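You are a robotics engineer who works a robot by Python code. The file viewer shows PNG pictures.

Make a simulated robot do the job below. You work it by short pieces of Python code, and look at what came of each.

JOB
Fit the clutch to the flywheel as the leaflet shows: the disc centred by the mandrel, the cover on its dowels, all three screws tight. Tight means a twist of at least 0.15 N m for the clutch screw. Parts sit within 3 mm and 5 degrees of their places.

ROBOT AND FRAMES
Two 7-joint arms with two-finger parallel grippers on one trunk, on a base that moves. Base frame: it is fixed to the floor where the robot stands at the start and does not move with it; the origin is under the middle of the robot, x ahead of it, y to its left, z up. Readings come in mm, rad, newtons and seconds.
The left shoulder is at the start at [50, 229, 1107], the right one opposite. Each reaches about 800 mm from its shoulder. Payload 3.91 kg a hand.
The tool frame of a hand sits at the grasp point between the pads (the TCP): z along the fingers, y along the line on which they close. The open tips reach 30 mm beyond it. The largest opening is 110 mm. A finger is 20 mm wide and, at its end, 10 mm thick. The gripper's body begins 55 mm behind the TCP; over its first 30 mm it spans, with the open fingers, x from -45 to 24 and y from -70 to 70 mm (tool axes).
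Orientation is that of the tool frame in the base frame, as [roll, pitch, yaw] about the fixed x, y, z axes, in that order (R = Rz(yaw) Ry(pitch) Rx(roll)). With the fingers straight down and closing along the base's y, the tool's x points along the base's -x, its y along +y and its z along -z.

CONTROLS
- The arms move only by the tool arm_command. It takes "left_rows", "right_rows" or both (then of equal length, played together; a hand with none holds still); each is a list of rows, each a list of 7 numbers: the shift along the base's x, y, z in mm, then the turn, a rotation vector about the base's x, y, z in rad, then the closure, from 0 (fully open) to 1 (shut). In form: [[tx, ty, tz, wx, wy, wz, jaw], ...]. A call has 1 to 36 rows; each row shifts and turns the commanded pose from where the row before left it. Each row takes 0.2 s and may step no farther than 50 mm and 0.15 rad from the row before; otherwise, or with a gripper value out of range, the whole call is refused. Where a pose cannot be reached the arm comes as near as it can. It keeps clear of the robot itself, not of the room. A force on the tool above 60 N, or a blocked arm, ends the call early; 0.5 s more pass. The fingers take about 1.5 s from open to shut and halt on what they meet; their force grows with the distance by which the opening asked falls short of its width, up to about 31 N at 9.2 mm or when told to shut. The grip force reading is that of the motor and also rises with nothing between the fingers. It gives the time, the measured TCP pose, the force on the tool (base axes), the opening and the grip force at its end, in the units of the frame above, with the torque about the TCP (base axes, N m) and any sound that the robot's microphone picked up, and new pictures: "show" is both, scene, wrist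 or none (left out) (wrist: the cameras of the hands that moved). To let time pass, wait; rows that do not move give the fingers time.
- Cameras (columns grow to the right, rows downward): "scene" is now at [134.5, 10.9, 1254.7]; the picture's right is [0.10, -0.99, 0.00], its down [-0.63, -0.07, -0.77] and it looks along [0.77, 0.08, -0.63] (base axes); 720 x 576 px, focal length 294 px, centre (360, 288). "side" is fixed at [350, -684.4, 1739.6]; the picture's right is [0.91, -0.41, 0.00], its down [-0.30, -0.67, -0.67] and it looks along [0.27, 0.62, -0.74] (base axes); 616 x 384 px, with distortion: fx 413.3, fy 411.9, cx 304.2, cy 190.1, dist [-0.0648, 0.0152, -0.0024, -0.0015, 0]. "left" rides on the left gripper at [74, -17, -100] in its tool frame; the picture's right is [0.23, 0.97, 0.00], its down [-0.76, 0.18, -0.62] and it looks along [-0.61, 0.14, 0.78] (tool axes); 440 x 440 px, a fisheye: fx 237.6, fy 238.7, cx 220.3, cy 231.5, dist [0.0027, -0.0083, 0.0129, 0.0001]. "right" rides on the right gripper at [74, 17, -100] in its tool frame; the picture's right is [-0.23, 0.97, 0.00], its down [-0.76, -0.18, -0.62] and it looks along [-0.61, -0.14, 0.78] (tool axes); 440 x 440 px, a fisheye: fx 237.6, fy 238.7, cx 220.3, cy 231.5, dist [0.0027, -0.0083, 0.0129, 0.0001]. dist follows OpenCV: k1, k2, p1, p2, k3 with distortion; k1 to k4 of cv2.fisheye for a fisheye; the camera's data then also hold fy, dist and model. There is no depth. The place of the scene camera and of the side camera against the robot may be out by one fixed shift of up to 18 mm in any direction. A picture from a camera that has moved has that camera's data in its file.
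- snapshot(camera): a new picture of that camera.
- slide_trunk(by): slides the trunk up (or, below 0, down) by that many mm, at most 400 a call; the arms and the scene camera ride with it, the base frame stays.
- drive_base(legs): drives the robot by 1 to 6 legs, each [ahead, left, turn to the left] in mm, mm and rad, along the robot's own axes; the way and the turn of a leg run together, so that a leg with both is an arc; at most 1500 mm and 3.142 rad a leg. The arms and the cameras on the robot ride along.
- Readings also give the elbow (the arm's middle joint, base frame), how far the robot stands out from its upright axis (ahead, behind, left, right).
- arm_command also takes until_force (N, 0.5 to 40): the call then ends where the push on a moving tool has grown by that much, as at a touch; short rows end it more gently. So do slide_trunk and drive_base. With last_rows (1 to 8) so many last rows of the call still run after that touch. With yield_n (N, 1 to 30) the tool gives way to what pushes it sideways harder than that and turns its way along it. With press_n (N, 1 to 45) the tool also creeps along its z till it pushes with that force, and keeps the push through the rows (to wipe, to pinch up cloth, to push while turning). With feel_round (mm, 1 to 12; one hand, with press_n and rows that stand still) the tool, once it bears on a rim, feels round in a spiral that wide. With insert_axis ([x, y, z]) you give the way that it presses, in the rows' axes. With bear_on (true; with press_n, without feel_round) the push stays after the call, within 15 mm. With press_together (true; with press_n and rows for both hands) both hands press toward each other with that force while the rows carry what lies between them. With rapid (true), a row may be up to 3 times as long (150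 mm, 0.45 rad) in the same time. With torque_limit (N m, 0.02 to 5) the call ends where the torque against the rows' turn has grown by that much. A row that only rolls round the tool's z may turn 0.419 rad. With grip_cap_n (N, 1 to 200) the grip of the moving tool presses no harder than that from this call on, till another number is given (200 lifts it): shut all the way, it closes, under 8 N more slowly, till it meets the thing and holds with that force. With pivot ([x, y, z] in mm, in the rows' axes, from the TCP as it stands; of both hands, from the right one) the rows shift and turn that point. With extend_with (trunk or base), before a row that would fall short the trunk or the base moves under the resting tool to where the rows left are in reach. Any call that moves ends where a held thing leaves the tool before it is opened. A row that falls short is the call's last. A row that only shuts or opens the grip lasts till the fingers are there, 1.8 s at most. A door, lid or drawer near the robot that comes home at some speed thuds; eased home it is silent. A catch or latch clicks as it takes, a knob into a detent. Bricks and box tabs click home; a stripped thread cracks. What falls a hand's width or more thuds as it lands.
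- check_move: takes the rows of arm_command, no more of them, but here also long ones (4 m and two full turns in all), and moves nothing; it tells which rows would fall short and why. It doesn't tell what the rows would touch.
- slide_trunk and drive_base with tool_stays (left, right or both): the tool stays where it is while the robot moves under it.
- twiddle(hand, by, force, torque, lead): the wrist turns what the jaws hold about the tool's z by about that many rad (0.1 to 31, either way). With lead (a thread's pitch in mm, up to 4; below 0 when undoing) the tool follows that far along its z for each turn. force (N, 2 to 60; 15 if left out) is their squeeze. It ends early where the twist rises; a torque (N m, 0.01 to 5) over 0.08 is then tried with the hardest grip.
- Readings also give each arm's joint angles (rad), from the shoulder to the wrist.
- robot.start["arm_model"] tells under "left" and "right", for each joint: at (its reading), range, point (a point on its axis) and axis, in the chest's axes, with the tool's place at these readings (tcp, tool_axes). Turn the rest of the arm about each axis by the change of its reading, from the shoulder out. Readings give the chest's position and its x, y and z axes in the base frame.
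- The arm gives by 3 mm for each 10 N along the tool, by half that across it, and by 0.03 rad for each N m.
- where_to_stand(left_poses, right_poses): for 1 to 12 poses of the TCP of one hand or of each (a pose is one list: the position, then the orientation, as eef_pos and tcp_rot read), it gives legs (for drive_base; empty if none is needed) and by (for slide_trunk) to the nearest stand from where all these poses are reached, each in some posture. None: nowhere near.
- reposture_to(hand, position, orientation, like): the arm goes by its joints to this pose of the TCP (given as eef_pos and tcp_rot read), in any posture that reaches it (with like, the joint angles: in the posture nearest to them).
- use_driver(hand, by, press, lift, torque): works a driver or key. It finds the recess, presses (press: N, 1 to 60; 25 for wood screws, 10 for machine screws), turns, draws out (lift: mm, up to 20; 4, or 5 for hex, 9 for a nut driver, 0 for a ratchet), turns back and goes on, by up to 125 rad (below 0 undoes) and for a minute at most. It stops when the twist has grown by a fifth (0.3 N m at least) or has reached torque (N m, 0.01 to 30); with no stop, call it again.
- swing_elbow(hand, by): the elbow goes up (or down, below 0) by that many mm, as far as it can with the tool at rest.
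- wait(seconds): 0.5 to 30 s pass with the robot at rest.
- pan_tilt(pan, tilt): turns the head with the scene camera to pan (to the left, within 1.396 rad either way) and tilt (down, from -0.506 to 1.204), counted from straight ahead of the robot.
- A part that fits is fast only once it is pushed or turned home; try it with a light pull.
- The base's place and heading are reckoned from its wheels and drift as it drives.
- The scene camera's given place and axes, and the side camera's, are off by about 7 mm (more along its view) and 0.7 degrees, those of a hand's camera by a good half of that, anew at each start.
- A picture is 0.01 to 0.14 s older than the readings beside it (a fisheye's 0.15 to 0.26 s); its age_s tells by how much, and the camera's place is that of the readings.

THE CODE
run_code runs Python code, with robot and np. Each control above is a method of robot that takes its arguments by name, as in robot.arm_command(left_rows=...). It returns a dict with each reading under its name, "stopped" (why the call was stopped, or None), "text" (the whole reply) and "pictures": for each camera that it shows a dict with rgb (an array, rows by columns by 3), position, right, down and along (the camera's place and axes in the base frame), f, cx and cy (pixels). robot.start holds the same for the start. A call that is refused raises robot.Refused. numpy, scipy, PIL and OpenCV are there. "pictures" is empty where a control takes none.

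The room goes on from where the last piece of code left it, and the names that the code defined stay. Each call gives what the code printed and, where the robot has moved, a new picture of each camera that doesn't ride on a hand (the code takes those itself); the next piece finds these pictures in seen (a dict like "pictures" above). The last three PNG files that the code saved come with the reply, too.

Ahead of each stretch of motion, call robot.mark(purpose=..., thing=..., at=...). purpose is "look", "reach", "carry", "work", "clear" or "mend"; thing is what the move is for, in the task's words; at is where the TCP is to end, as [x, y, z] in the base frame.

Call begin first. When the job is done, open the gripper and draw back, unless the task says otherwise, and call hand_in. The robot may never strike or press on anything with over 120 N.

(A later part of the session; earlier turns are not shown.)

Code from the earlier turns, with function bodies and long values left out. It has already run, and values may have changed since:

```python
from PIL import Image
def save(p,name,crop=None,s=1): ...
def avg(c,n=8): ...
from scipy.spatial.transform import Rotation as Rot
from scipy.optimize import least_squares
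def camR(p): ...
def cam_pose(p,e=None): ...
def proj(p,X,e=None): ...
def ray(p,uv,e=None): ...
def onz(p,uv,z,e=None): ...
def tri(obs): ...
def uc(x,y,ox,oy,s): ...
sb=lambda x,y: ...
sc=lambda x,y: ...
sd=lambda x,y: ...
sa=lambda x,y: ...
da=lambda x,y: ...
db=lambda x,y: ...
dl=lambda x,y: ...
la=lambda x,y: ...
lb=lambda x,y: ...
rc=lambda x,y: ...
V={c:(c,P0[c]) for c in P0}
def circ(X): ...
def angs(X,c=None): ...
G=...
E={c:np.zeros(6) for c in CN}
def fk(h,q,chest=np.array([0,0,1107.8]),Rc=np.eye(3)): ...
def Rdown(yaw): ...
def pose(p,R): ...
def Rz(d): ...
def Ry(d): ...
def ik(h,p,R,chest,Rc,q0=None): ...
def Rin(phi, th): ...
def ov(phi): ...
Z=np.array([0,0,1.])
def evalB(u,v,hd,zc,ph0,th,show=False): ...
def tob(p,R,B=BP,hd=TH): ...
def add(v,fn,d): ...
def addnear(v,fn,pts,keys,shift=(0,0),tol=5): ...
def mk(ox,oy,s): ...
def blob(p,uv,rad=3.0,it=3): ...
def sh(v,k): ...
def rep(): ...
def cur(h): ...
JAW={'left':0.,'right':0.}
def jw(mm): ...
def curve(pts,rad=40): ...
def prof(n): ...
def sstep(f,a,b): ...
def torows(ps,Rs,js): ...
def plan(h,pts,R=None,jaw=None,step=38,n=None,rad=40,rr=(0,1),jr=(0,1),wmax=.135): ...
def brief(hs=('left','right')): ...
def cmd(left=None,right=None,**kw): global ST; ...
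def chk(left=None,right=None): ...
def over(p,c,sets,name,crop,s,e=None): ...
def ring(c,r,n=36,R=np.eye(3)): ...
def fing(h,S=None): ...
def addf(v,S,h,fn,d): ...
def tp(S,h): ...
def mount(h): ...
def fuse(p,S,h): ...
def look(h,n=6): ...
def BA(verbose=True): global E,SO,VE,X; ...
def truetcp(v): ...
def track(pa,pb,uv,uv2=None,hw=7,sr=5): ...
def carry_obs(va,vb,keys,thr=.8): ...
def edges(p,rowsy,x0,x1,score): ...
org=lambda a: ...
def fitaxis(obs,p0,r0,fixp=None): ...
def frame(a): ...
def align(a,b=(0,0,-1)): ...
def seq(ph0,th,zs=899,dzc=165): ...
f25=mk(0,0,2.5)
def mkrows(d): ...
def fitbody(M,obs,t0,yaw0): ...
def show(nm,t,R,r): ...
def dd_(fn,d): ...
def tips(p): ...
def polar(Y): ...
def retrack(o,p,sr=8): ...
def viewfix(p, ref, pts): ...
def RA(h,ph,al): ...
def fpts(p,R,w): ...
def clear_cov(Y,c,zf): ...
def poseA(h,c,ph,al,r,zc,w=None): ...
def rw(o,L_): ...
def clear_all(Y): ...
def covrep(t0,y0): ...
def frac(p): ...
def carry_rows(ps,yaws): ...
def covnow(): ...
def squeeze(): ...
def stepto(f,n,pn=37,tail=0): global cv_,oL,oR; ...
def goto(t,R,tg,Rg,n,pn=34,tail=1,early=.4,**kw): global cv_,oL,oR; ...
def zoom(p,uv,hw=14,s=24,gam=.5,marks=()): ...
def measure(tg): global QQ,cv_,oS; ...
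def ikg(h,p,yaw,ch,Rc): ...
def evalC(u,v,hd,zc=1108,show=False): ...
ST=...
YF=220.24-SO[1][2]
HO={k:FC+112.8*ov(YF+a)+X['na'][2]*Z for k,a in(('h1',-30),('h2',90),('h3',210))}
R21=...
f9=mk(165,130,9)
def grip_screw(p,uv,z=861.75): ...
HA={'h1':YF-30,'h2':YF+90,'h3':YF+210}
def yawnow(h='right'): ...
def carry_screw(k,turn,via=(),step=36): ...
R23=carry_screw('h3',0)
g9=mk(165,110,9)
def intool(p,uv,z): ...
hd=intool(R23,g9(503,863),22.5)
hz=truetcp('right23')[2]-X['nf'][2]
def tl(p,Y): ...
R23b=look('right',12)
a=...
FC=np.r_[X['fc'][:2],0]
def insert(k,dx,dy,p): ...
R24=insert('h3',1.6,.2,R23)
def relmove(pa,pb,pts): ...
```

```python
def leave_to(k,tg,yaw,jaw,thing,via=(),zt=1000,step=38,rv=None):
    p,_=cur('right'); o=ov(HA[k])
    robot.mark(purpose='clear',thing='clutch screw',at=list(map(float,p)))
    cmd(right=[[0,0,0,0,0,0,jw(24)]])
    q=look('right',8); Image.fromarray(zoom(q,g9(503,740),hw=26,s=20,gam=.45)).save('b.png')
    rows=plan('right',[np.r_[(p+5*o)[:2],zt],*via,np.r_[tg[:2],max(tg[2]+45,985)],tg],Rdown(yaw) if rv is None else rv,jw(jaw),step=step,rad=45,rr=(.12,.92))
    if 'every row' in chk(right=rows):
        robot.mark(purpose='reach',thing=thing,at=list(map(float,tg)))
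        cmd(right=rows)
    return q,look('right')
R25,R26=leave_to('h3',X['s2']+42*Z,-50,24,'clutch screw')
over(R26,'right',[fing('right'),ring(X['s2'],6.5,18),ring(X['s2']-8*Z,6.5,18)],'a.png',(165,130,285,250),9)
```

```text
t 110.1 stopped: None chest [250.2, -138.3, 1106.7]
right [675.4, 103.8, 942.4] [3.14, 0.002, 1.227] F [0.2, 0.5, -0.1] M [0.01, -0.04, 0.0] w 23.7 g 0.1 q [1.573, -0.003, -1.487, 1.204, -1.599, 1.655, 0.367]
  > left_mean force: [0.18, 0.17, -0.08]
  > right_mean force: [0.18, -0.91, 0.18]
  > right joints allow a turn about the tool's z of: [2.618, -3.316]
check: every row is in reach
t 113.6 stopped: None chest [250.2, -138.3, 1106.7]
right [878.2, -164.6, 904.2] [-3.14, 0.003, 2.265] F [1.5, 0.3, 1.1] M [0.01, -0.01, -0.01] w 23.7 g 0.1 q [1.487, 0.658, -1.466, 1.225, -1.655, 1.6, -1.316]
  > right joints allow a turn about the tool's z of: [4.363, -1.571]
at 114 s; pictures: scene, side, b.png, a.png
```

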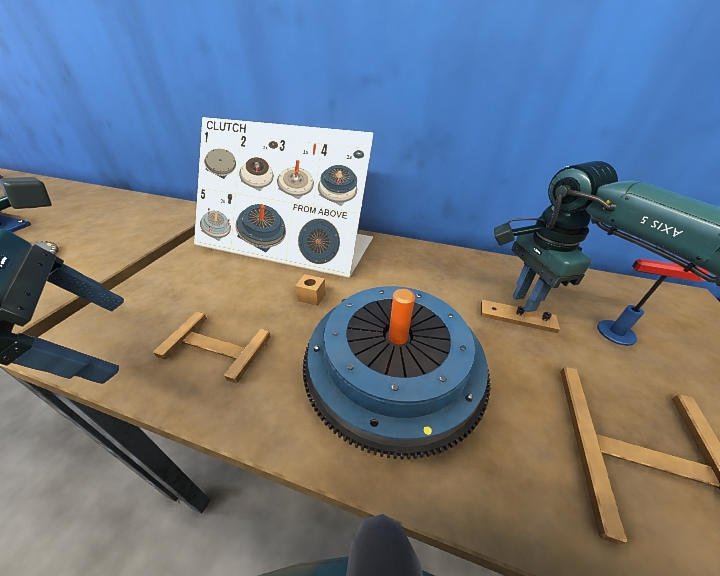

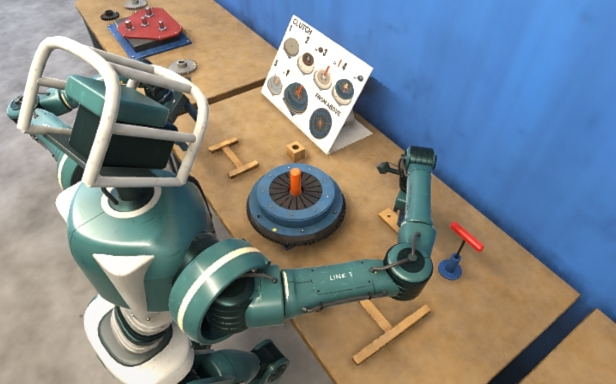

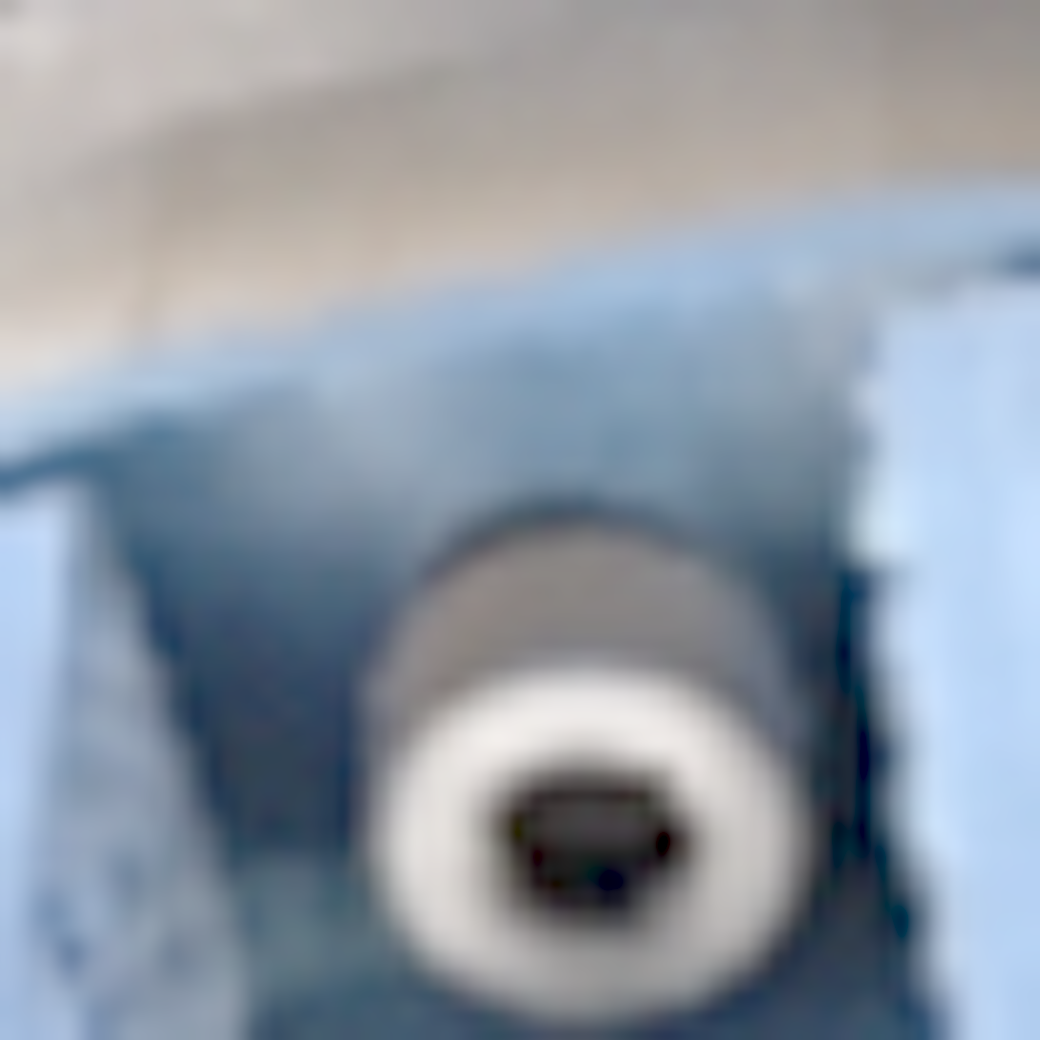

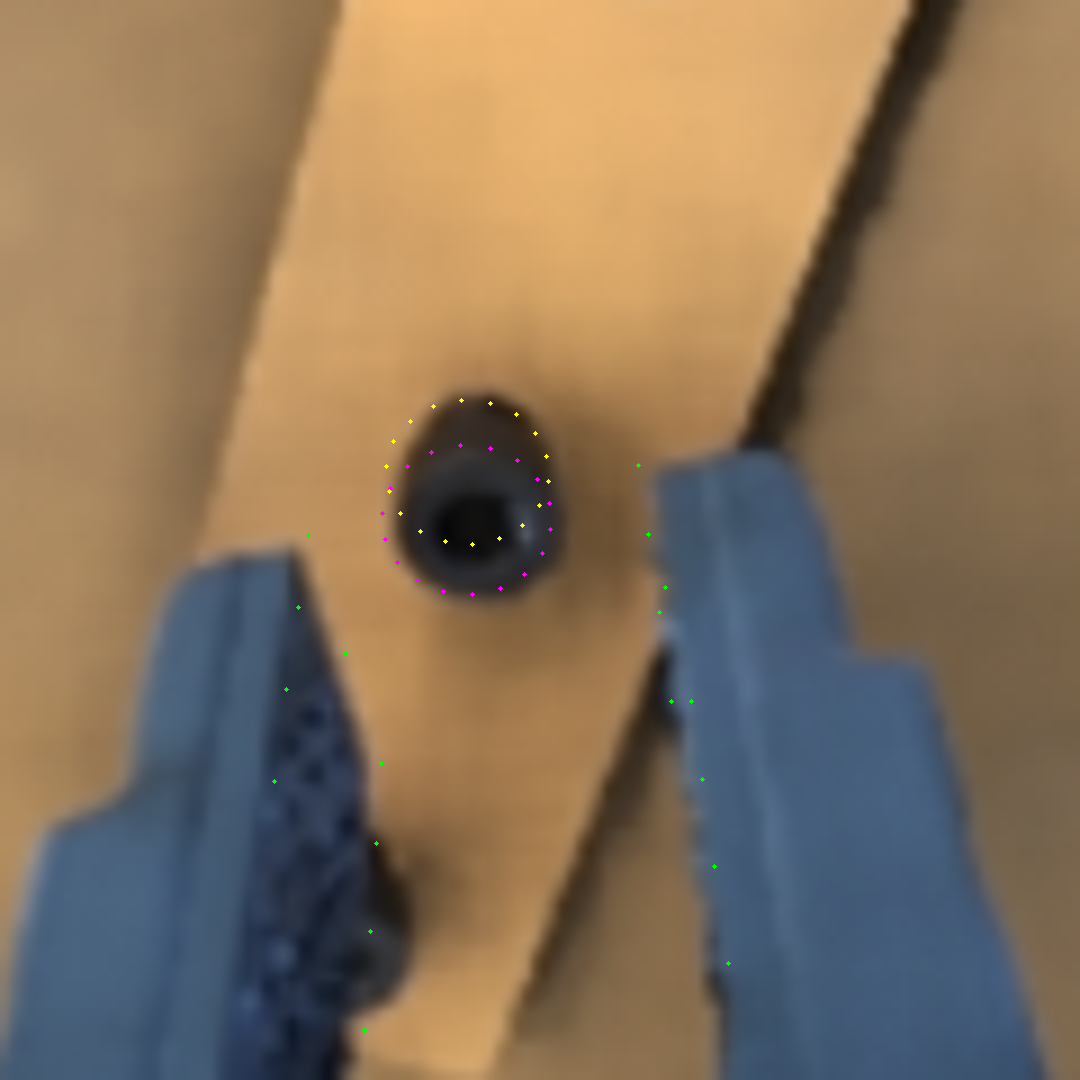

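```python
grip_screw(R26,f9(480,526))
assert 10<ST['right_width']<14
R27=carry_screw('h1',0,via=[[610,-88,1006]])
save(R27,'b.png',(0,0,440,330),2.5); Q27=avg('scene',3); save(Q27,'c.png',(335,370,415,450),12)
```

```text
screw [ 876.22 -164.66  861.75] move [ -2.01  -0.31 -20.4 ]
t 115.1 stopped: None chest [250.2, -138.3, 1106.7]
right [874.9, -165.2, 882.5] [-3.14, 0.004, 2.267] F [0.8, -0.3, 0.2] M [-0.01, 0.0, -0.03] w 11.7 g 30.7 q [1.45, 0.665, -1.475, 1.241, -1.67, 1.562, -1.307]
  > right joints allow a turn about the tool's z of: [4.363, -1.571]
22
check: every row is in reach
t 119.8 stopped: None chest [250.3, -138.3, 1106.6]
right [523.1, -24.3, 960.2] [3.138, -0.006, -2.965] F [-0.1, 0.5, -0.6] M [0.0, 0.03, -0.02] w 11.7 g 30.7 q [1.653, 0.271, -1.494, 2.091, -1.449, 1.611, -1.105]
  > right joints allow a turn about the tool's z of: [4.189, -1.92]
at 120 s; pictures: scene, side, a.png, b.png, c.png
```

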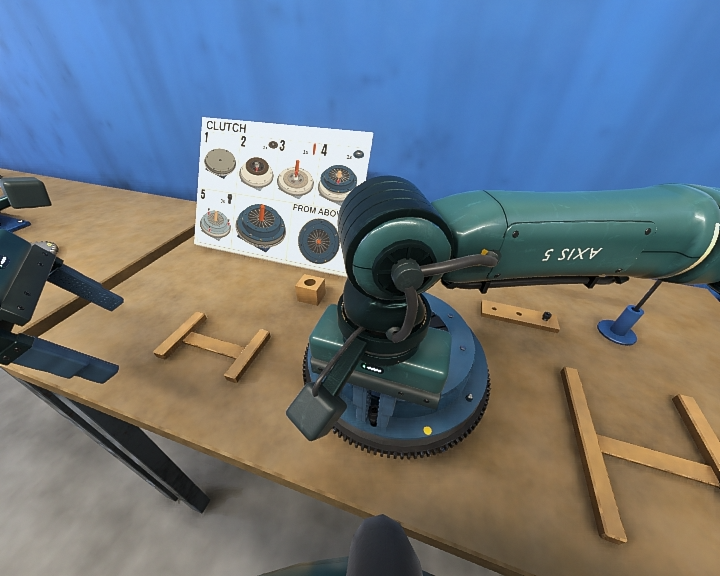

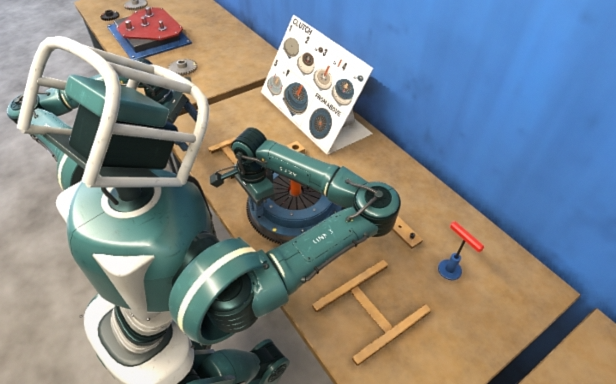

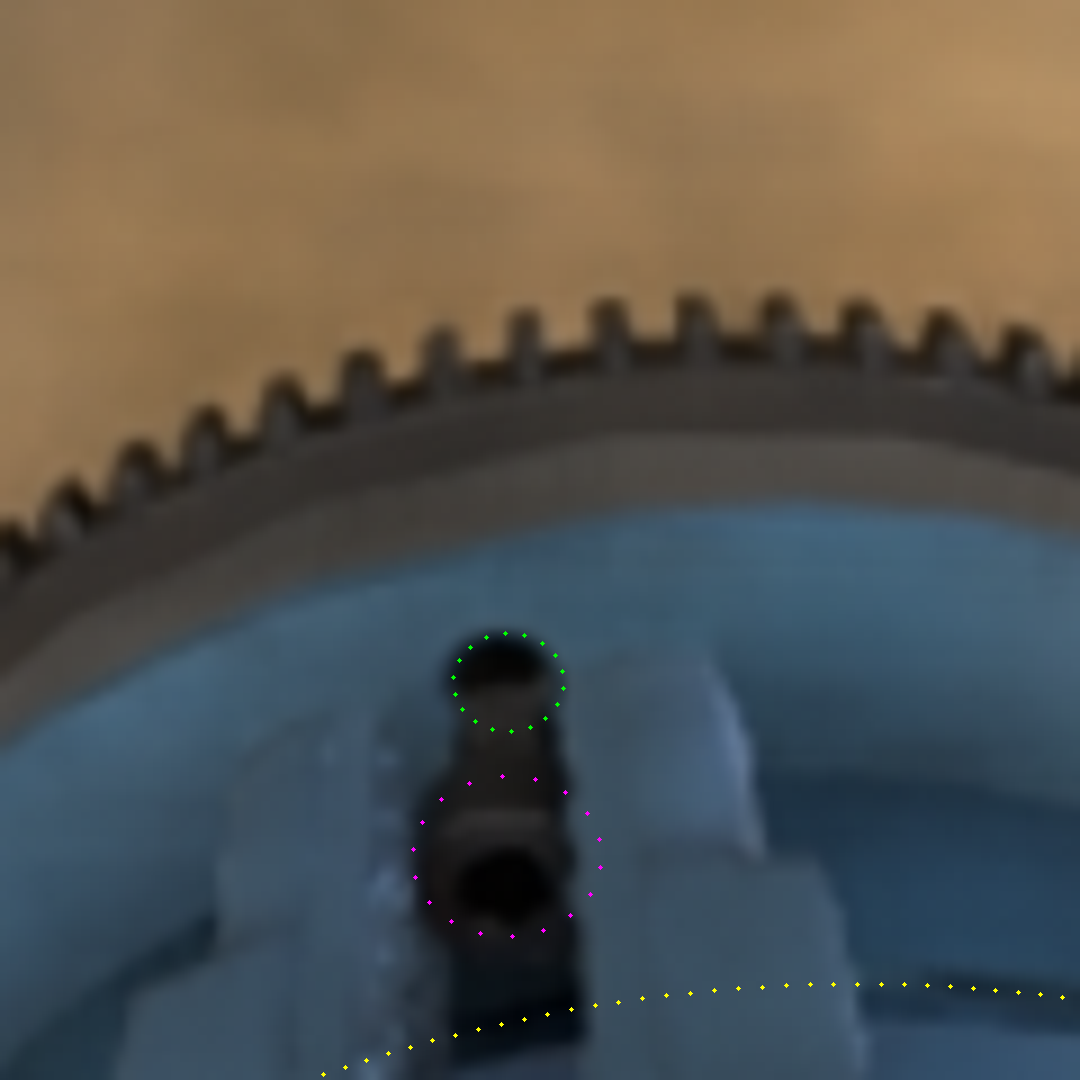

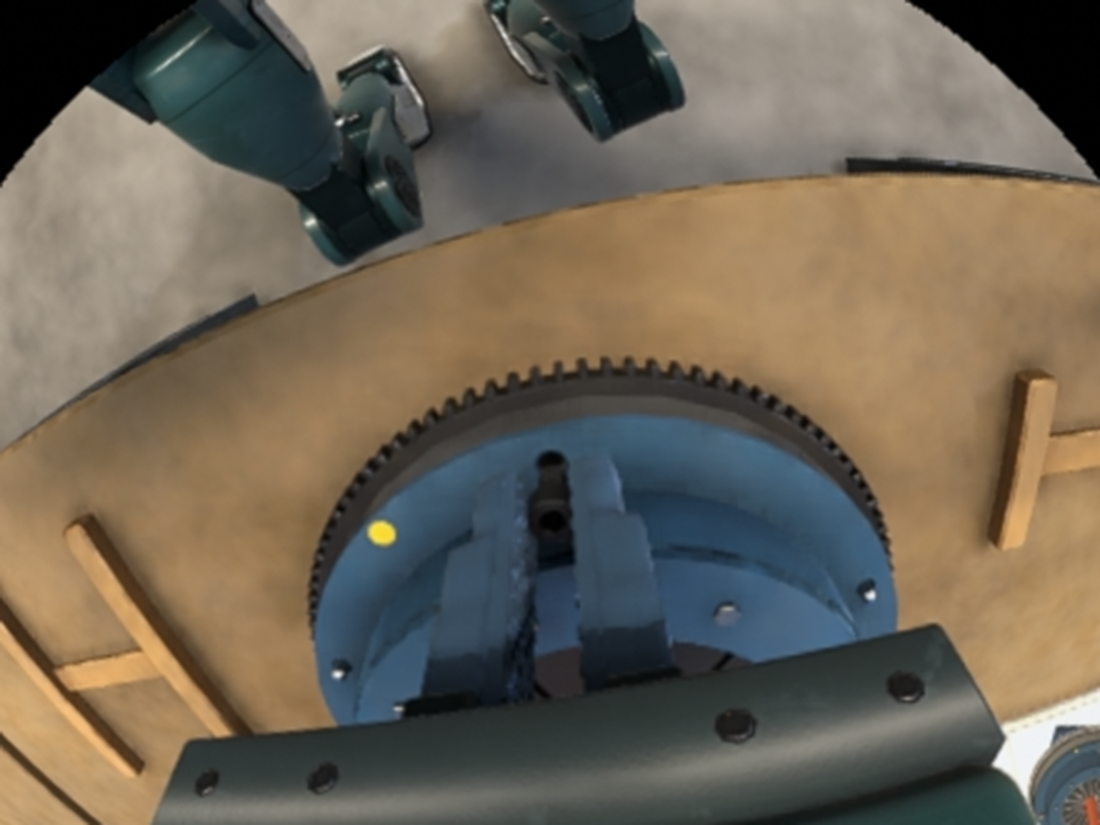

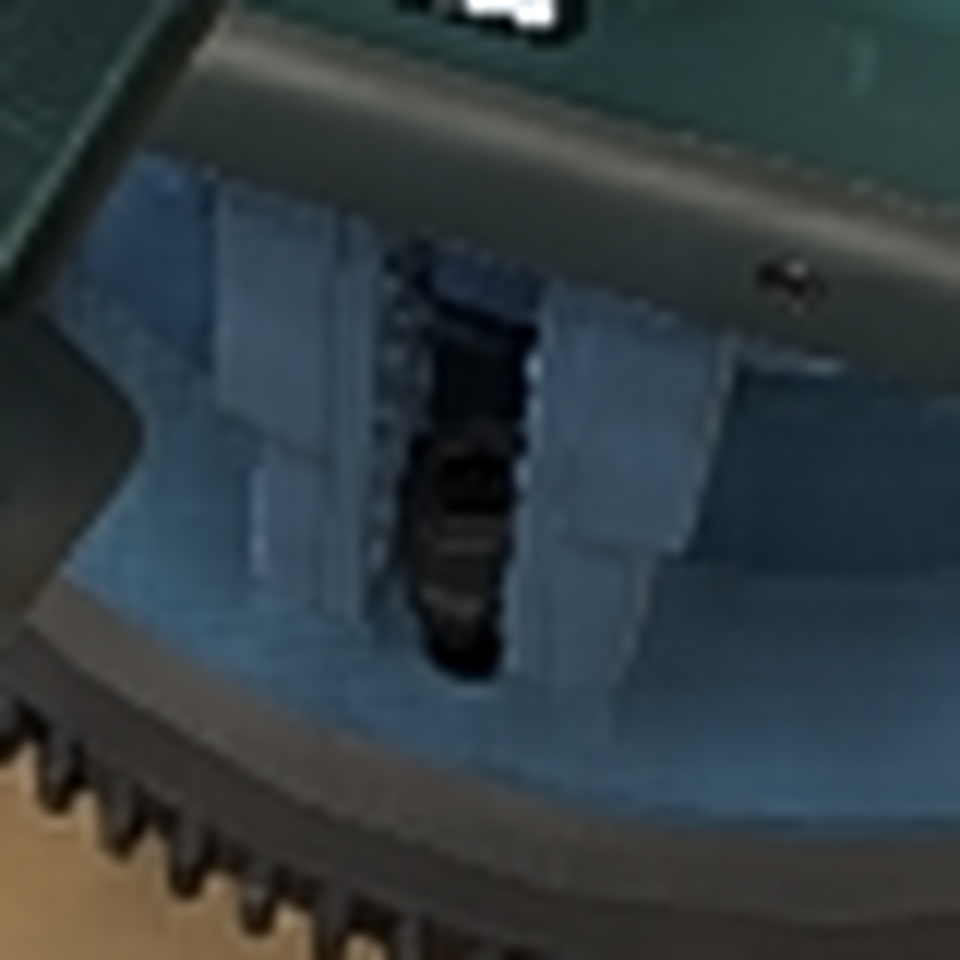

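```python
V['right27']=('right',R27);V['right26']=('right',R26)
add('right26',f9,{'s2':(480,526)})
add('right27',f25,{'d2':(338,674),'d1':(870,596),'n8':(726,612),'ny':(382,533)}); add('right27',g9,{'na':(502,680)})
add('scene20',mk(280,210,3.3),{'ny':(486,727)}); add('scene19',mk(160,230,6),{'ny':(771,944)})
BA(['fc','na','nc','nf']); print(truetcp('right27'),R27['tcp'],truetcp('right26')-R26['tcp'],truetcp('right21')-R21['tcp'])
hd=intool(R27,g9(504,886),21.7); hz=truetcp('right27')[2]-X['na'][2]; ho=intool(R27,g9(502,680),hz); print(hd,ho)
dx=ho[0]-hd[0]-1.1; dy=ho[1]-hd[1]+.2; print(dx,dy)
def insert(k,dx,dy,p,extra=0):
    d=p['R']@[dx,dy,0]; z0=cur('right')[0][2]
    rows=[[float(d[0]*a),float(d[1]*a),z-extra/3,0,0,0,1] for a,z in((.6,-1),(.4,-1.5),(0,-2))]+[[0,0,-1.5,0,0,0,1]]*11
    robot.mark(purpose='carry',thing='clutch screw',at=list(map(float,HO[k]+35*Z)))
    cmd(right=rows,until_force=6); print('went down',z0-cur('right')[0][2])
    q=look('right',10); Image.fromarray(zoom(q,g9(503,740),hw=26,s=20,gam=.45)).save('a.png'); return q
assert abs(dx)<2 and abs(dy)<2
R28=insert('h1',dx,dy,R27,extra=float(hz-49.5))
print(relmove(R27,R28,[(f25(339,671),912),(f25(868,592),912),(f25(726,612),942),(f25(382,533),908),(f25(1033,373),856),(f25(80,520),856),(f25(1007,548),856)]))
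```

```text
scene [ 4.93 11.14  7.16] [ -4.74   6.37 -12.36] +- [0.58 0.75 0.73 1.12 1.05 0.93]
side [5.64 2.4  5.65] [ 5.16  3.13 -5.08] +- [1.9  2.25 1.57 2.07 1.85 1.66]
left [2.04 2.2  7.37] [-2.02  2.74 -7.46] +- [0.23 0.35 0.69 1.28 1.03 0.96]
right [-1.21 -0.77 -4.45] [-3.58  3.56  5.93] +- [0.29 0.4  0.7  1.42 1.1  0.96]
cost 195.4919975483553 624 {0: array([-3.55,  1.33, -0.04]), 1: array([ 0.12, -2.97,  0.06])} pad 0.9057836619515206 29.93303975118991 fing res 1.4638564303416786
fc [637.79  -4.79 905.18] [0.52 0.47 0.76] {'scene': 0.2, 'side': 0.3, 'left': 0.2, 'scene1': 0.2, 'left1': 0.3}
nf [676.09 102.38 907.71] [0.45 0.44 0.73] {'left19': 0.0, 'right23': 0.0}
na [526.33 -24.11 907.68] [0.44 0.43 0.72] {'left19': 0.2, 'scene19': 0.2, 'scene20': 0.5, 'right27': 0.2}
nc [710.4  -91.11 907.82] [0.42 0.41 0.74] {'right19': 0.2, 'scene19': 0.4, 'right20': 0.2}
[522.96 -23.93 962.95] [523.49 -24.43 960.45] [-0.42 -0.13 -0.04] [ 0.37 -0.04 -0.09]
[-2.22 -0.71 21.7 ] [-3.74 -0.93 55.27]
-2.620323293505811 -0.019605333173102923
Traceback (most recent call last):
  File "code73", line 15, in <module>
    assert abs(dx)<2 and abs(dy)<2
           ^^^^^^^^^^^^^^^^^^^^^^^
AssertionError
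at 120 s; pictures: none, as the robot has not moved
```

```python
from scipy.ndimage import map_coordinates
def rimfit(p,az,c0=None,dbg=None):
    c=np.r_[X['fc'][:2],907.7] if c0 is None else c0.copy(); im=p['rgb'].astype(float); bl=(im[...,2]-im[...,0])/(im.sum(2)+30)
    for it in range(2):
        U=[];A=[]
        for a in np.r_[np.arange(az-75,az+76,3.)]:
            rr=np.linspace(121.5,128.5,29); uv=proj(p,c+rr[:,None]*ov(a),E['right'])
            col=np.array([map_coordinates(im[...,i],[uv[:,1]-.5,uv[:,0]-.5],order=1) for i in range(3)]).T
            d=col[:3].mean(0)-col[-3:].mean(0)
            if np.linalg.norm(d)<15: continue
            s=np.clip((col-col[-3:].mean(0))@d/(d@d),0,1); r=121.5+7*s.mean(); U.append(proj(p,c+r*ov(a),E['right'])[0]);A.append(a)
        t,d=ray(p,U,E['right'])
        def f(x): Y=t+d*((x[2]-t[2])/d[:,2])[:,None]; return np.linalg.norm(Y[:,:2]-x[:2],axis=1)-125
        s=least_squares(f,c,loss='soft_l1',f_scale=.3); c=s.x
    return c,np.std(s.fun),p['R'].T@(c+112.9*ov(az)-p['tcp'])
for nm,p,k in(('R23',R23b,'h3'),('R24',R24,'h3'),('R25',R25,'h3'),('R27',look('right',10),'h1')): print(nm,*rimfit(p,HA[k]))
print(intool(R23,g9(503,863),22.5),intool(R27,g9(504,886),22.5),intool(R23,g9(497,657),49.5))
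print('tip edges',intool(R23,g9(503,660),43),intool(R27,g9(503,682),43))
```

```text
R23 [637.96  -2.98 907.41] 0.5990586423598426 [ 1.74  0.29 48.8 ]
R24 [637.51  -3.57 909.12] 0.6222459805263049 [-0.05 -0.11 33.71]
R25 [638.    -3.96 908.89] 0.577191743187676 [-1.06  0.91 33.56]
R27 [637.83  -4.62 905.01] 0.4569770193357745 [-3.54 -0.92 55.42]
[-0.86 -0.45 22.5 ] [-2.73 -0.82 22.5 ] [ 1.33 -0.19 49.5 ]
tip edges [ 4.23  0.93 43.  ] [ 2.38  0.49 43.  ]
at 120 s; pictures: none, as the robot has not moved
```

```python
R28=insert('h1',-2.2,-.3,R27,extra=5.5)
print(*rimfit(R28,HA['h1']))
print(relmove(R27,R28,[(f25(339,671),912),(f25(868,592),912),(f25(726,612),942),(f25(382,533),908),(f25(1033,373),856),(f25(80,520),856),(f25(1007,548),856)]))
```

```text
t 122.6 stopped: stopped in row 11 (right hand): the force on the tool changed by as much as was asked; the commanded pose now lies on the row's line, as far along as the tool got chest [250.2, -138.3, 1106.5]
right [527.6, -25.0, 940.5] [3.138, -0.006, -2.965] F [-0.2, 0.0, 0.1] M [-0.04, -0.05, 0.02] w 11.7 g 31.1 q [1.62, 0.279, -1.531, 2.096, -1.497, 1.588, -1.112]
  > right joints allow a turn about the tool's z of: [5.061, -1.745]
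  > stopped in row 11 (right hand): the force on the tool changed by as much as was asked; the commanded pose now lies on the row's line, as far along as the tool got
went down 19.700000000000045
[638.1   -4.83 907.75] 0.5467784183886457 [ 0.22  0.26 33.16]
(array([  3.64,  -0.8 , -22.52]), 6, np.float64(0.56189273995858))
at 123 s; pictures: scene, side, a.png
```

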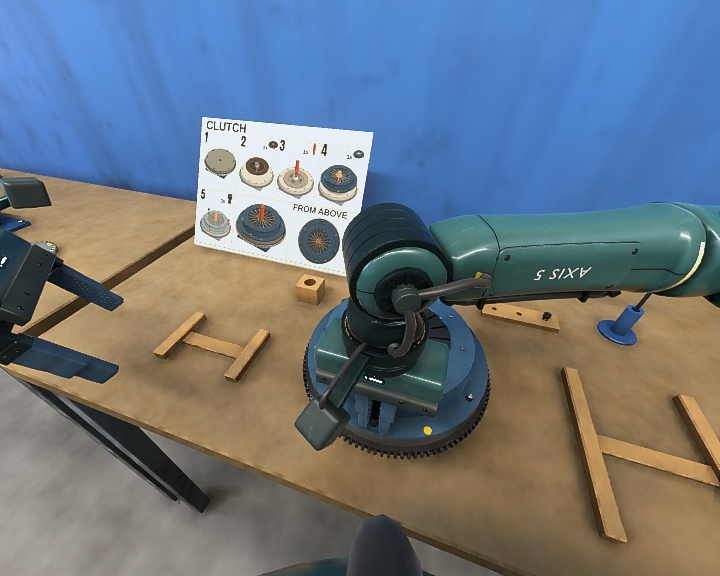

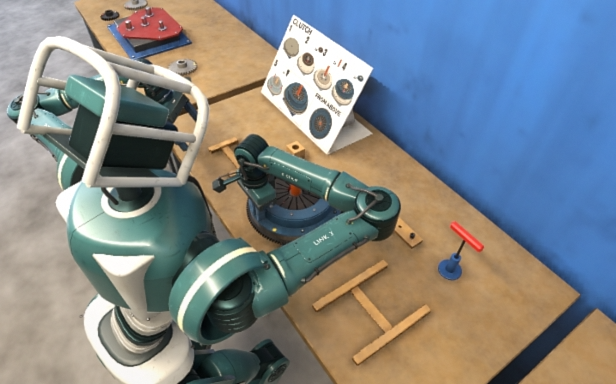

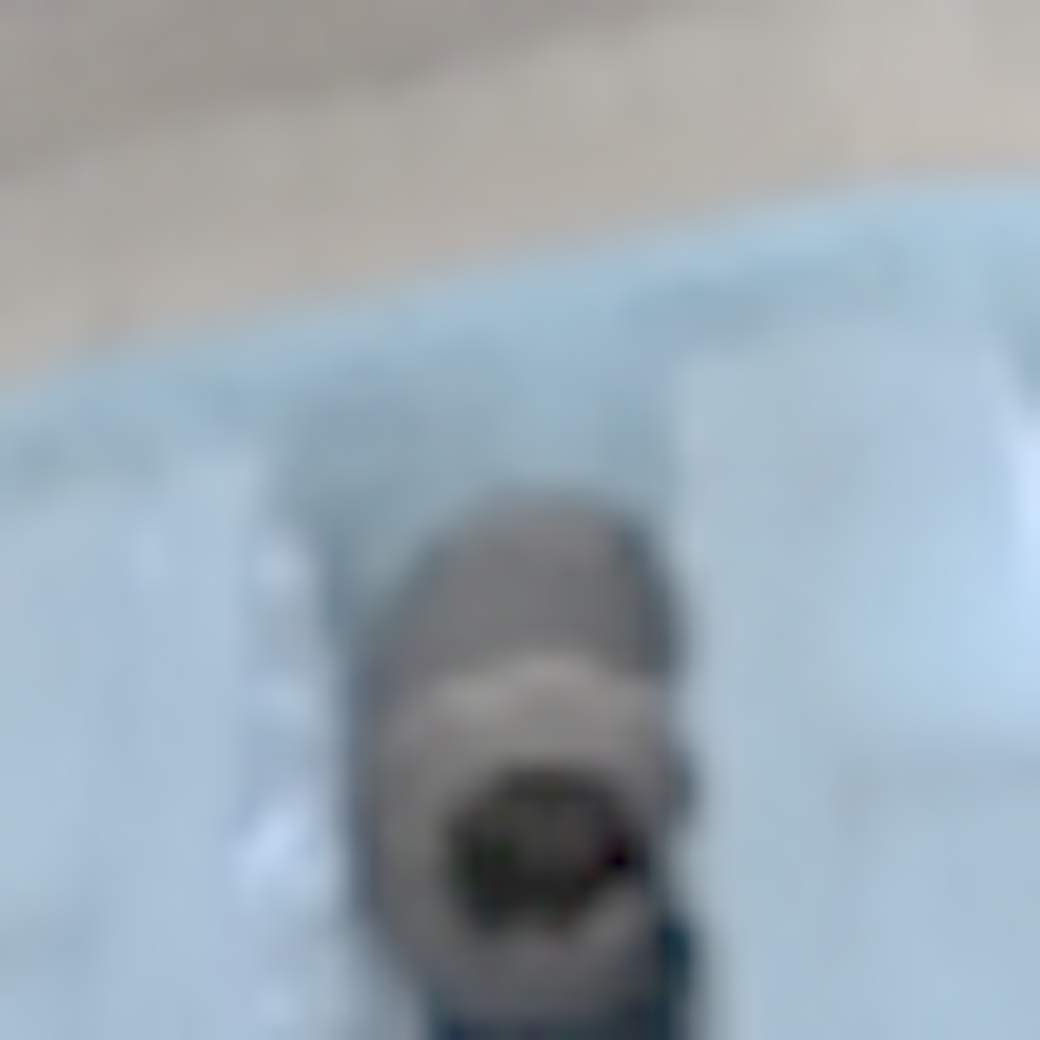

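```python
R29,R30=leave_to('h1',X['s3']+42*Z,-85,24,'clutch screw',via=[[615,-92,1000]])
over(R30,'right',[fing('right'),ring(X['s3'],6.5,18),ring(X['s3']-8*Z,6.5,18)],'a.png',(165,130,285,250),9)
Q30=avg('scene',4); save(Q30,'c.png',(345,395,405,445),16)
```

```text
t 123.2 stopped: None chest [250.2, -138.3, 1106.6]
right [527.5, -25.0, 940.4] [3.14, -0.006, -2.965] F [0.3, -0.5, -0.5] M [0.0, 0.0, 0.02] w 23.7 g 0.1 q [1.62, 0.279, -1.531, 2.096, -1.497, 1.588, -1.112]
  > left_mean force: [0.11, -0.13, -0.05]
  > right_mean force: [-0.4, 0.62, 0.32]
  > right joints allow a turn about the tool's z of: [5.061, -1.745]
check: every row is in reach
t 128.3 stopped: None chest [250.9, -138.5, 1109.0]
right [882.1, -209.3, 905.0] [3.14, 0.005, 1.664] F [0.4, -0.2, 0.0] M [0.05, 0.06, -0.03] w 23.7 g 0.1 q [1.527, 0.773, -1.545, 1.281, -1.602, 1.56, -0.77]
  > right joints allow a turn about the tool's z of: [3.665, -2.094]
at 128 s; pictures: scene, side, b.png, a.png, c.png
```

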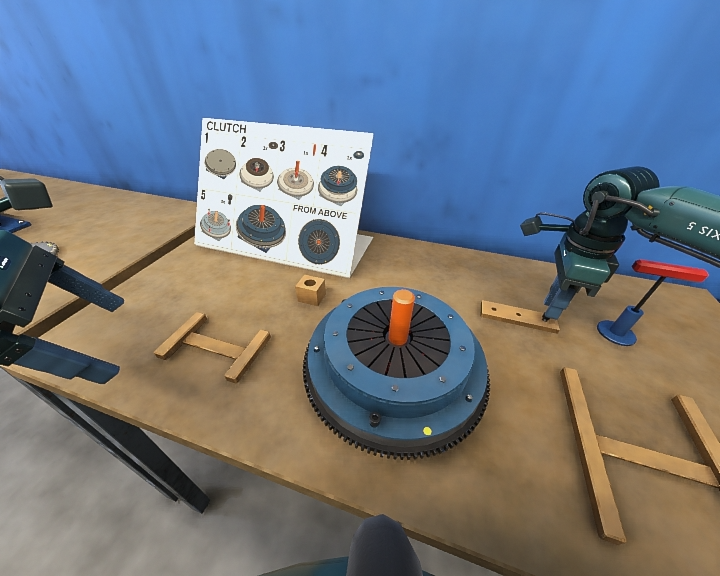

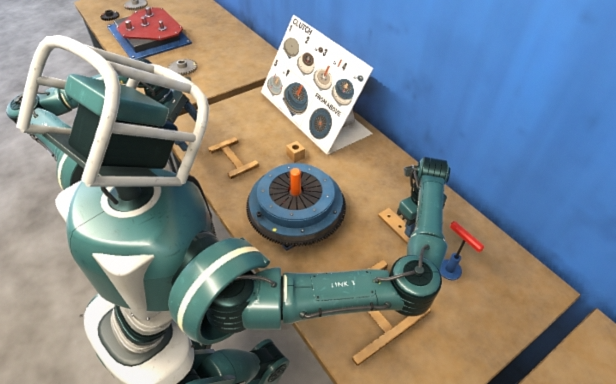

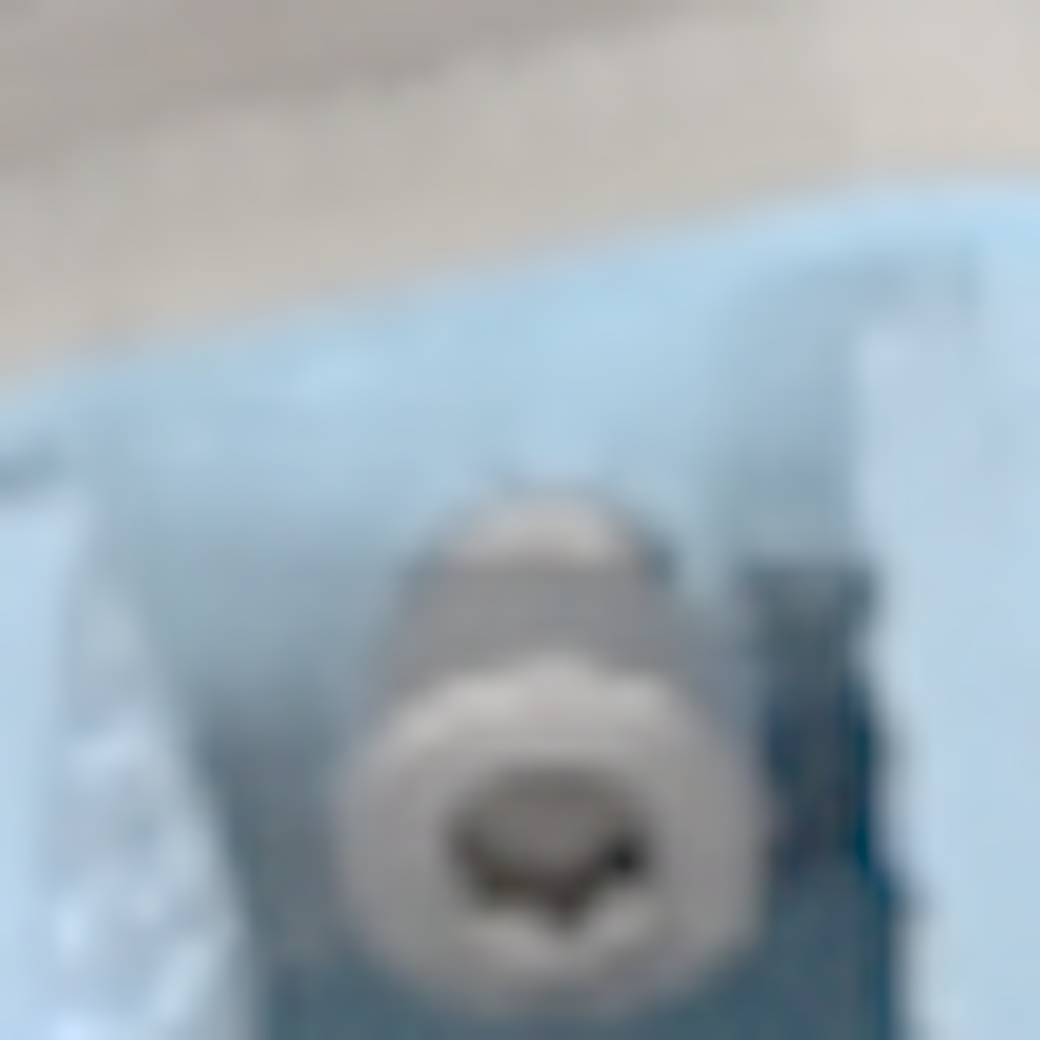

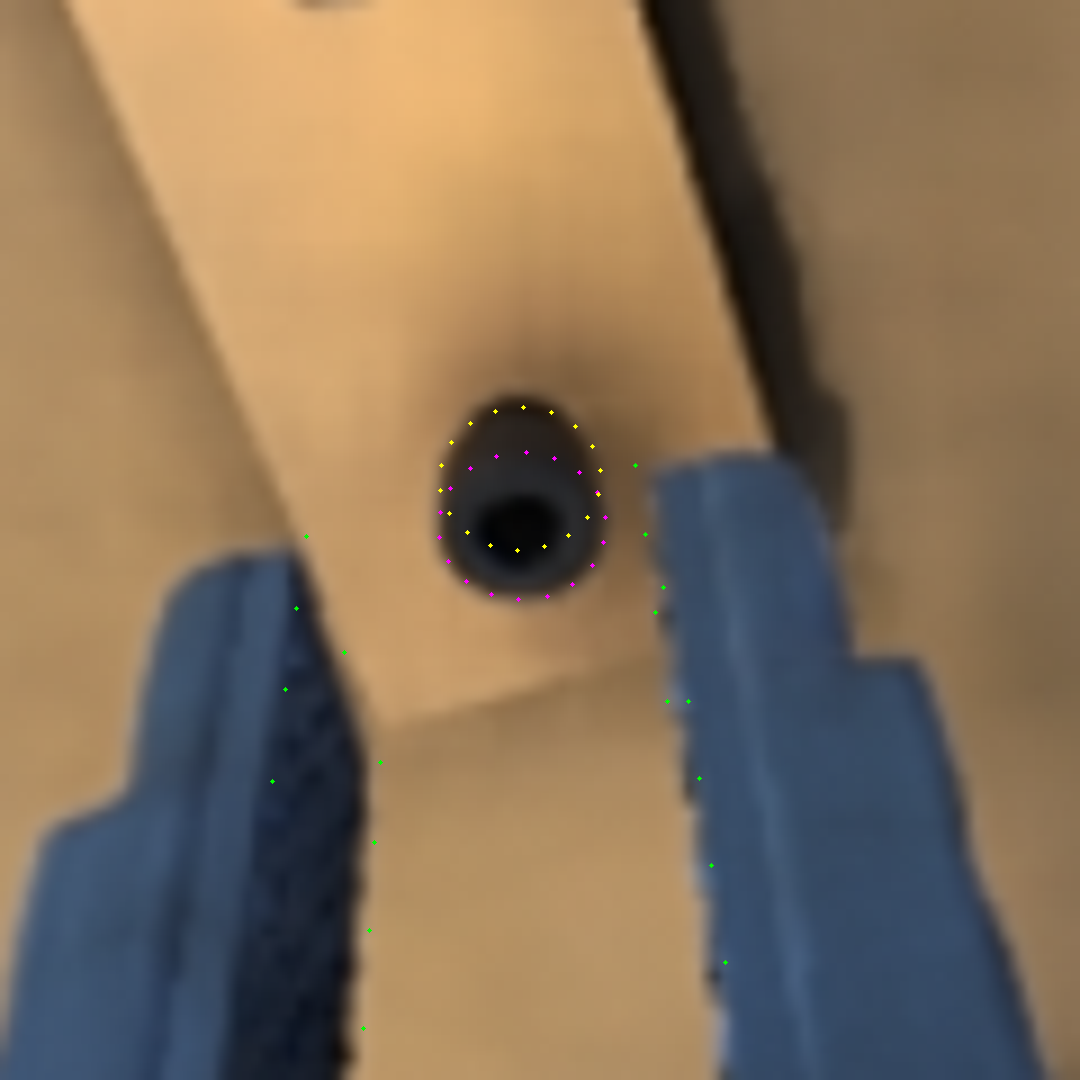

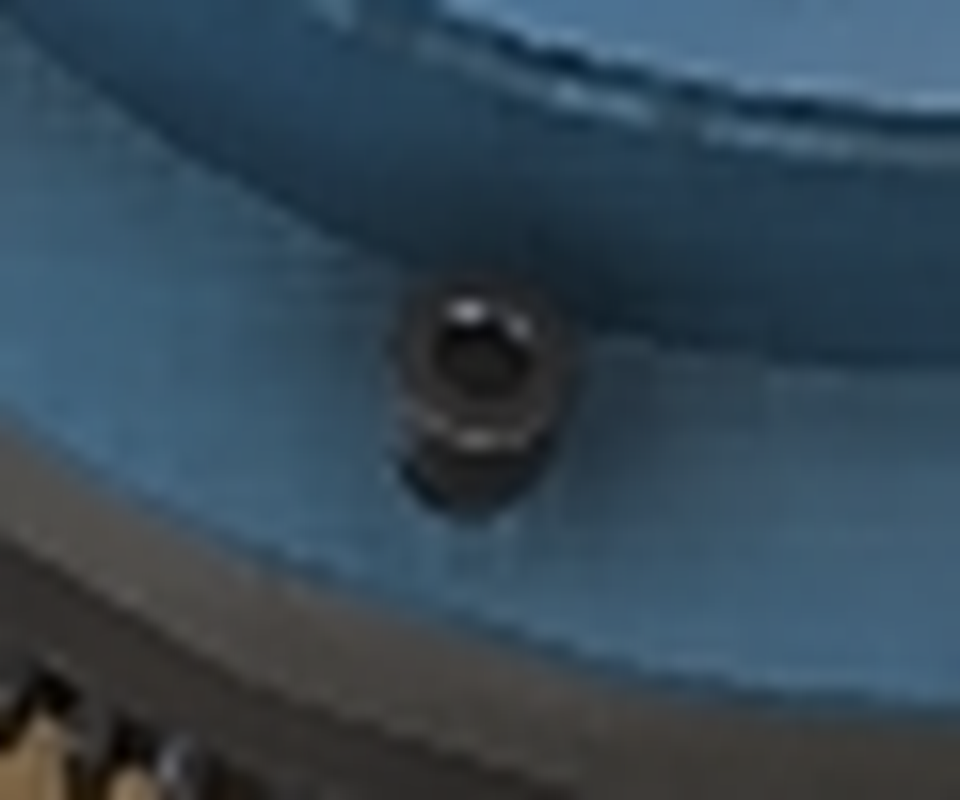

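```python
FC=np.r_[X['fc'][:2],0]; HO['h3']=X['nf'].copy(); HO['h1']=X['na'].copy(); HO['h2']=X['nc'].copy()
grip_screw(R30,f9(520,528))
assert 10<ST['right_width']<14
R31=carry_screw('h2',0); R31=look('right',10)
save(R31,'b.png',(0,0,440,330),2.5); print(*rimfit(R31,HA['h2']))
Image.fromarray(zoom(R31,g9(503,740),hw=26,s=20,gam=.45)).save('c.png')
```

```text
screw [ 883.69 -209.37  861.75] move [  1.34  -0.31 -21.21]
t 129.7 stopped: None chest [250.9, -138.5, 1109.0]
right [882.5, -209.9, 884.7] [3.141, 0.005, 1.664] F [-0.3, -0.4, -0.3] M [0.0, 0.02, 0.01] w 12.2 g 31.2 q [1.491, 0.768, -1.553, 1.269, -1.618, 1.52, -0.773]
  > right joints allow a turn about the tool's z of: [3.665, -2.094]
40
Traceback (most recent call last):
  File "code77", line 5, in <module>
    R31=carry_screw('h2',0); R31=look('right',10)
  File "code68", line 12, in carry_screw
    if 'every row' in chk(right=rows):
                      ~~~^^^^^^^^^^^^
  File "code14", line 42, in chk
    t=robot.check_move(**a)['text']; print('check:',t); return t
      ~~~~~~~~~~~~~~~~^^^^^
Refused: the rows must be a list of 1 to 36 entries
at 130 s; pictures: scene, side
```

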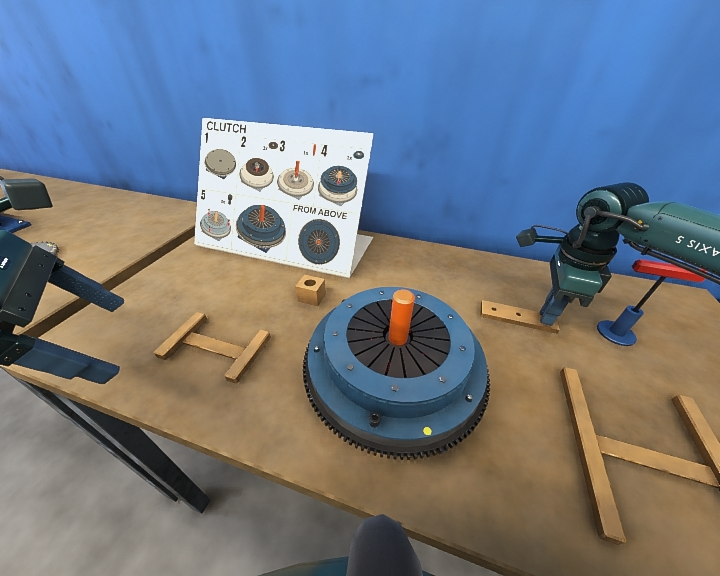

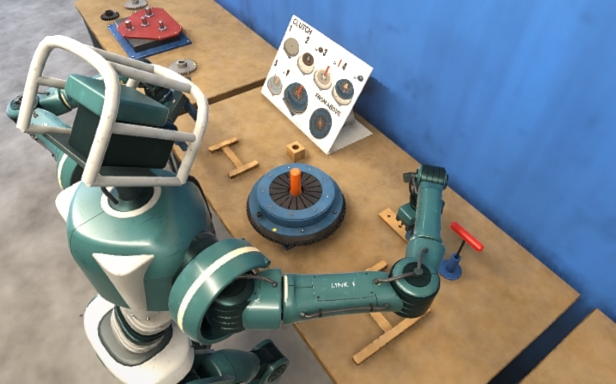

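```python
print(cur('right'))
brief()
```

```text
(array([ 882.5, -209.9,  884.7]), array([[-0.09,  1.  ,  0.  ],
       [ 1.  ,  0.09, -0.  ],
       [-0.  ,  0.  , -1.  ]]))
t 129.7 stopped: None chest [250.9, -138.5, 1109.0]
left [430.2, 283.9, 1000.5] [-3.136, -0.478, -0.566] F [0.0, 0.7, 0.6] M [0.01, 0.02, 0.01] w 109.9 g 0.0 q [1.684, 1.738, -1.433, 2.302, -1.246, 1.321, -0.379]
right [np.float64(882.5), np.float64(-209.9), np.float64(884.7)] [3.141, 0.005, 1.664] F [-0.3, -0.4, -0.3] M [0.0, 0.02, 0.01] w 12.2 g 31.2 q [1.491, 0.768, -1.553, 1.269, -1.618, 1.52, -0.773]
  > right joints allow a turn about the tool's z of: [3.665, -2.094]
at 130 s; pictures: none, as the robot has not moved
```

```python
def trap(m,a,b,e=.2):
    t=np.linspace(0,1,2001); u=np.clip((t-a)/(b-a),0,1); v=np.clip(np.minimum(u,1-u)/e,0,1); s=np.cumsum(v); s/=s[-1]
    return np.interp(np.arange(1,m+1)/m,t,s)
def plan2(h,pts,R=None,jaw=None,step=38,n=None,rad=40,rr=(0,1),jr=(0,1),wmax=.14,p0=None):
    pc,R0=cur(h); p0=pc if p0 is None else p0; R=R0 if R is None else R; j0=JAW[h]; jaw=j0 if jaw is None else jaw
    c,Ln=curve([p0]+list(pts),rad); rv=Rot.from_matrix(R@R0.T).as_rotvec() if np.ndim(R)==2 else np.array(R)
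    for m in ([n] if n else range(2,37)):
        fs=prof(m); gs=trap(m,*rr)
        rows=torows([c(f)+(pc-p0) for f in fs],[Rot.from_rotvec(rv*g).as_matrix()@R0 for g in (gs if len(gs)==len(fs) else np.r_[0,gs])],[j0+(jaw-j0)*np.clip((f-jr[0])/(jr[1]-jr[0]),0,1) for f in fs])
        a=np.array(rows)
        if np.linalg.norm(a[:,:3],axis=1).max()<=step and np.linalg.norm(a[:,3:6],axis=1).max()<=wmax: break
    return rows
k='h2'; p,R0=cur('right'); o=ov(HA[k]); tg=HO[k]+1.5*o+51*Z
pre=[[0,0,z,0,0,0,1] for z in(1.5,3,4,5)]
rows=pre+plan2('right',[np.r_[p[:2],1000],np.r_[(tg+8*o)[:2],1008],tg],Rdown(HA[k]-180),step=36,rad=45,rr=(.14,.9),p0=p+13.5*Z,wmax=.145)
a=np.array(rows); print(len(rows)); print(np.c_[p+np.cumsum(a[:,:3],0),np.degrees(np.cumsum(a[:,5]))].round(1)); print(chk(right=rows))
```

```text
33
[[ 882.5 -209.9  886.2    0. ]
 [ 882.5 -209.9  889.2    0. ]
 [ 882.5 -209.9  893.2    0. ]
 [ 882.5 -209.9  898.2    0. ]
 [ 882.5 -209.9  899.7    0. ]
 [ 882.5 -209.9  904.     0. ]
 [ 882.5 -209.9  911.1    0. ]
 [ 882.5 -209.9  920.5    0. ]
 [ 882.5 -209.9  931.8   -0.8]
 [ 882.5 -209.9  944.5   -3.5]
 [ 882.4 -209.8  958.    -8.1]
 [ 880.9 -208.8  971.6  -14.5]
 [ 876.5 -205.8  984.1  -22.6]
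 [ 868.6 -200.5  993.8  -30.8]
 [ 858.3 -193.6  999.4  -39. ]
 [ 847.1 -186.1 1001.6  -47.3]
 [ 835.8 -178.5 1002.3  -55.5]
 [ 824.4 -170.9 1002.8  -63.7]
 [ 813.1 -163.3 1003.3  -72. ]
 [ 801.8 -155.6 1003.9  -80.2]
 [ 790.4 -148.  1004.4  -88.4]
 [ 779.1 -140.4 1005.   -96.7]
 [ 767.7 -132.8 1005.5 -104.9]
 [ 756.4 -125.1 1006.1 -113.1]
 [ 745.  -117.5 1006.2 -121.4]
 [ 733.8 -109.9 1004.7 -129.5]
 [ 723.4 -102.6 1000.2 -136.2]
 [ 716.1  -97.2  991.6 -141.1]
 [ 713.7  -95.   980.8 -144. ]
 [ 712.7  -93.8  971.6 -145.1]
 [ 712.   -93.   964.6 -145.1]
 [ 711.5  -92.4  960.3 -145.1]
 [ 711.4  -92.3  958.8 -145.1]]
check: every row is in reach
every row is in reach
at 130 s; pictures: scene, side
```

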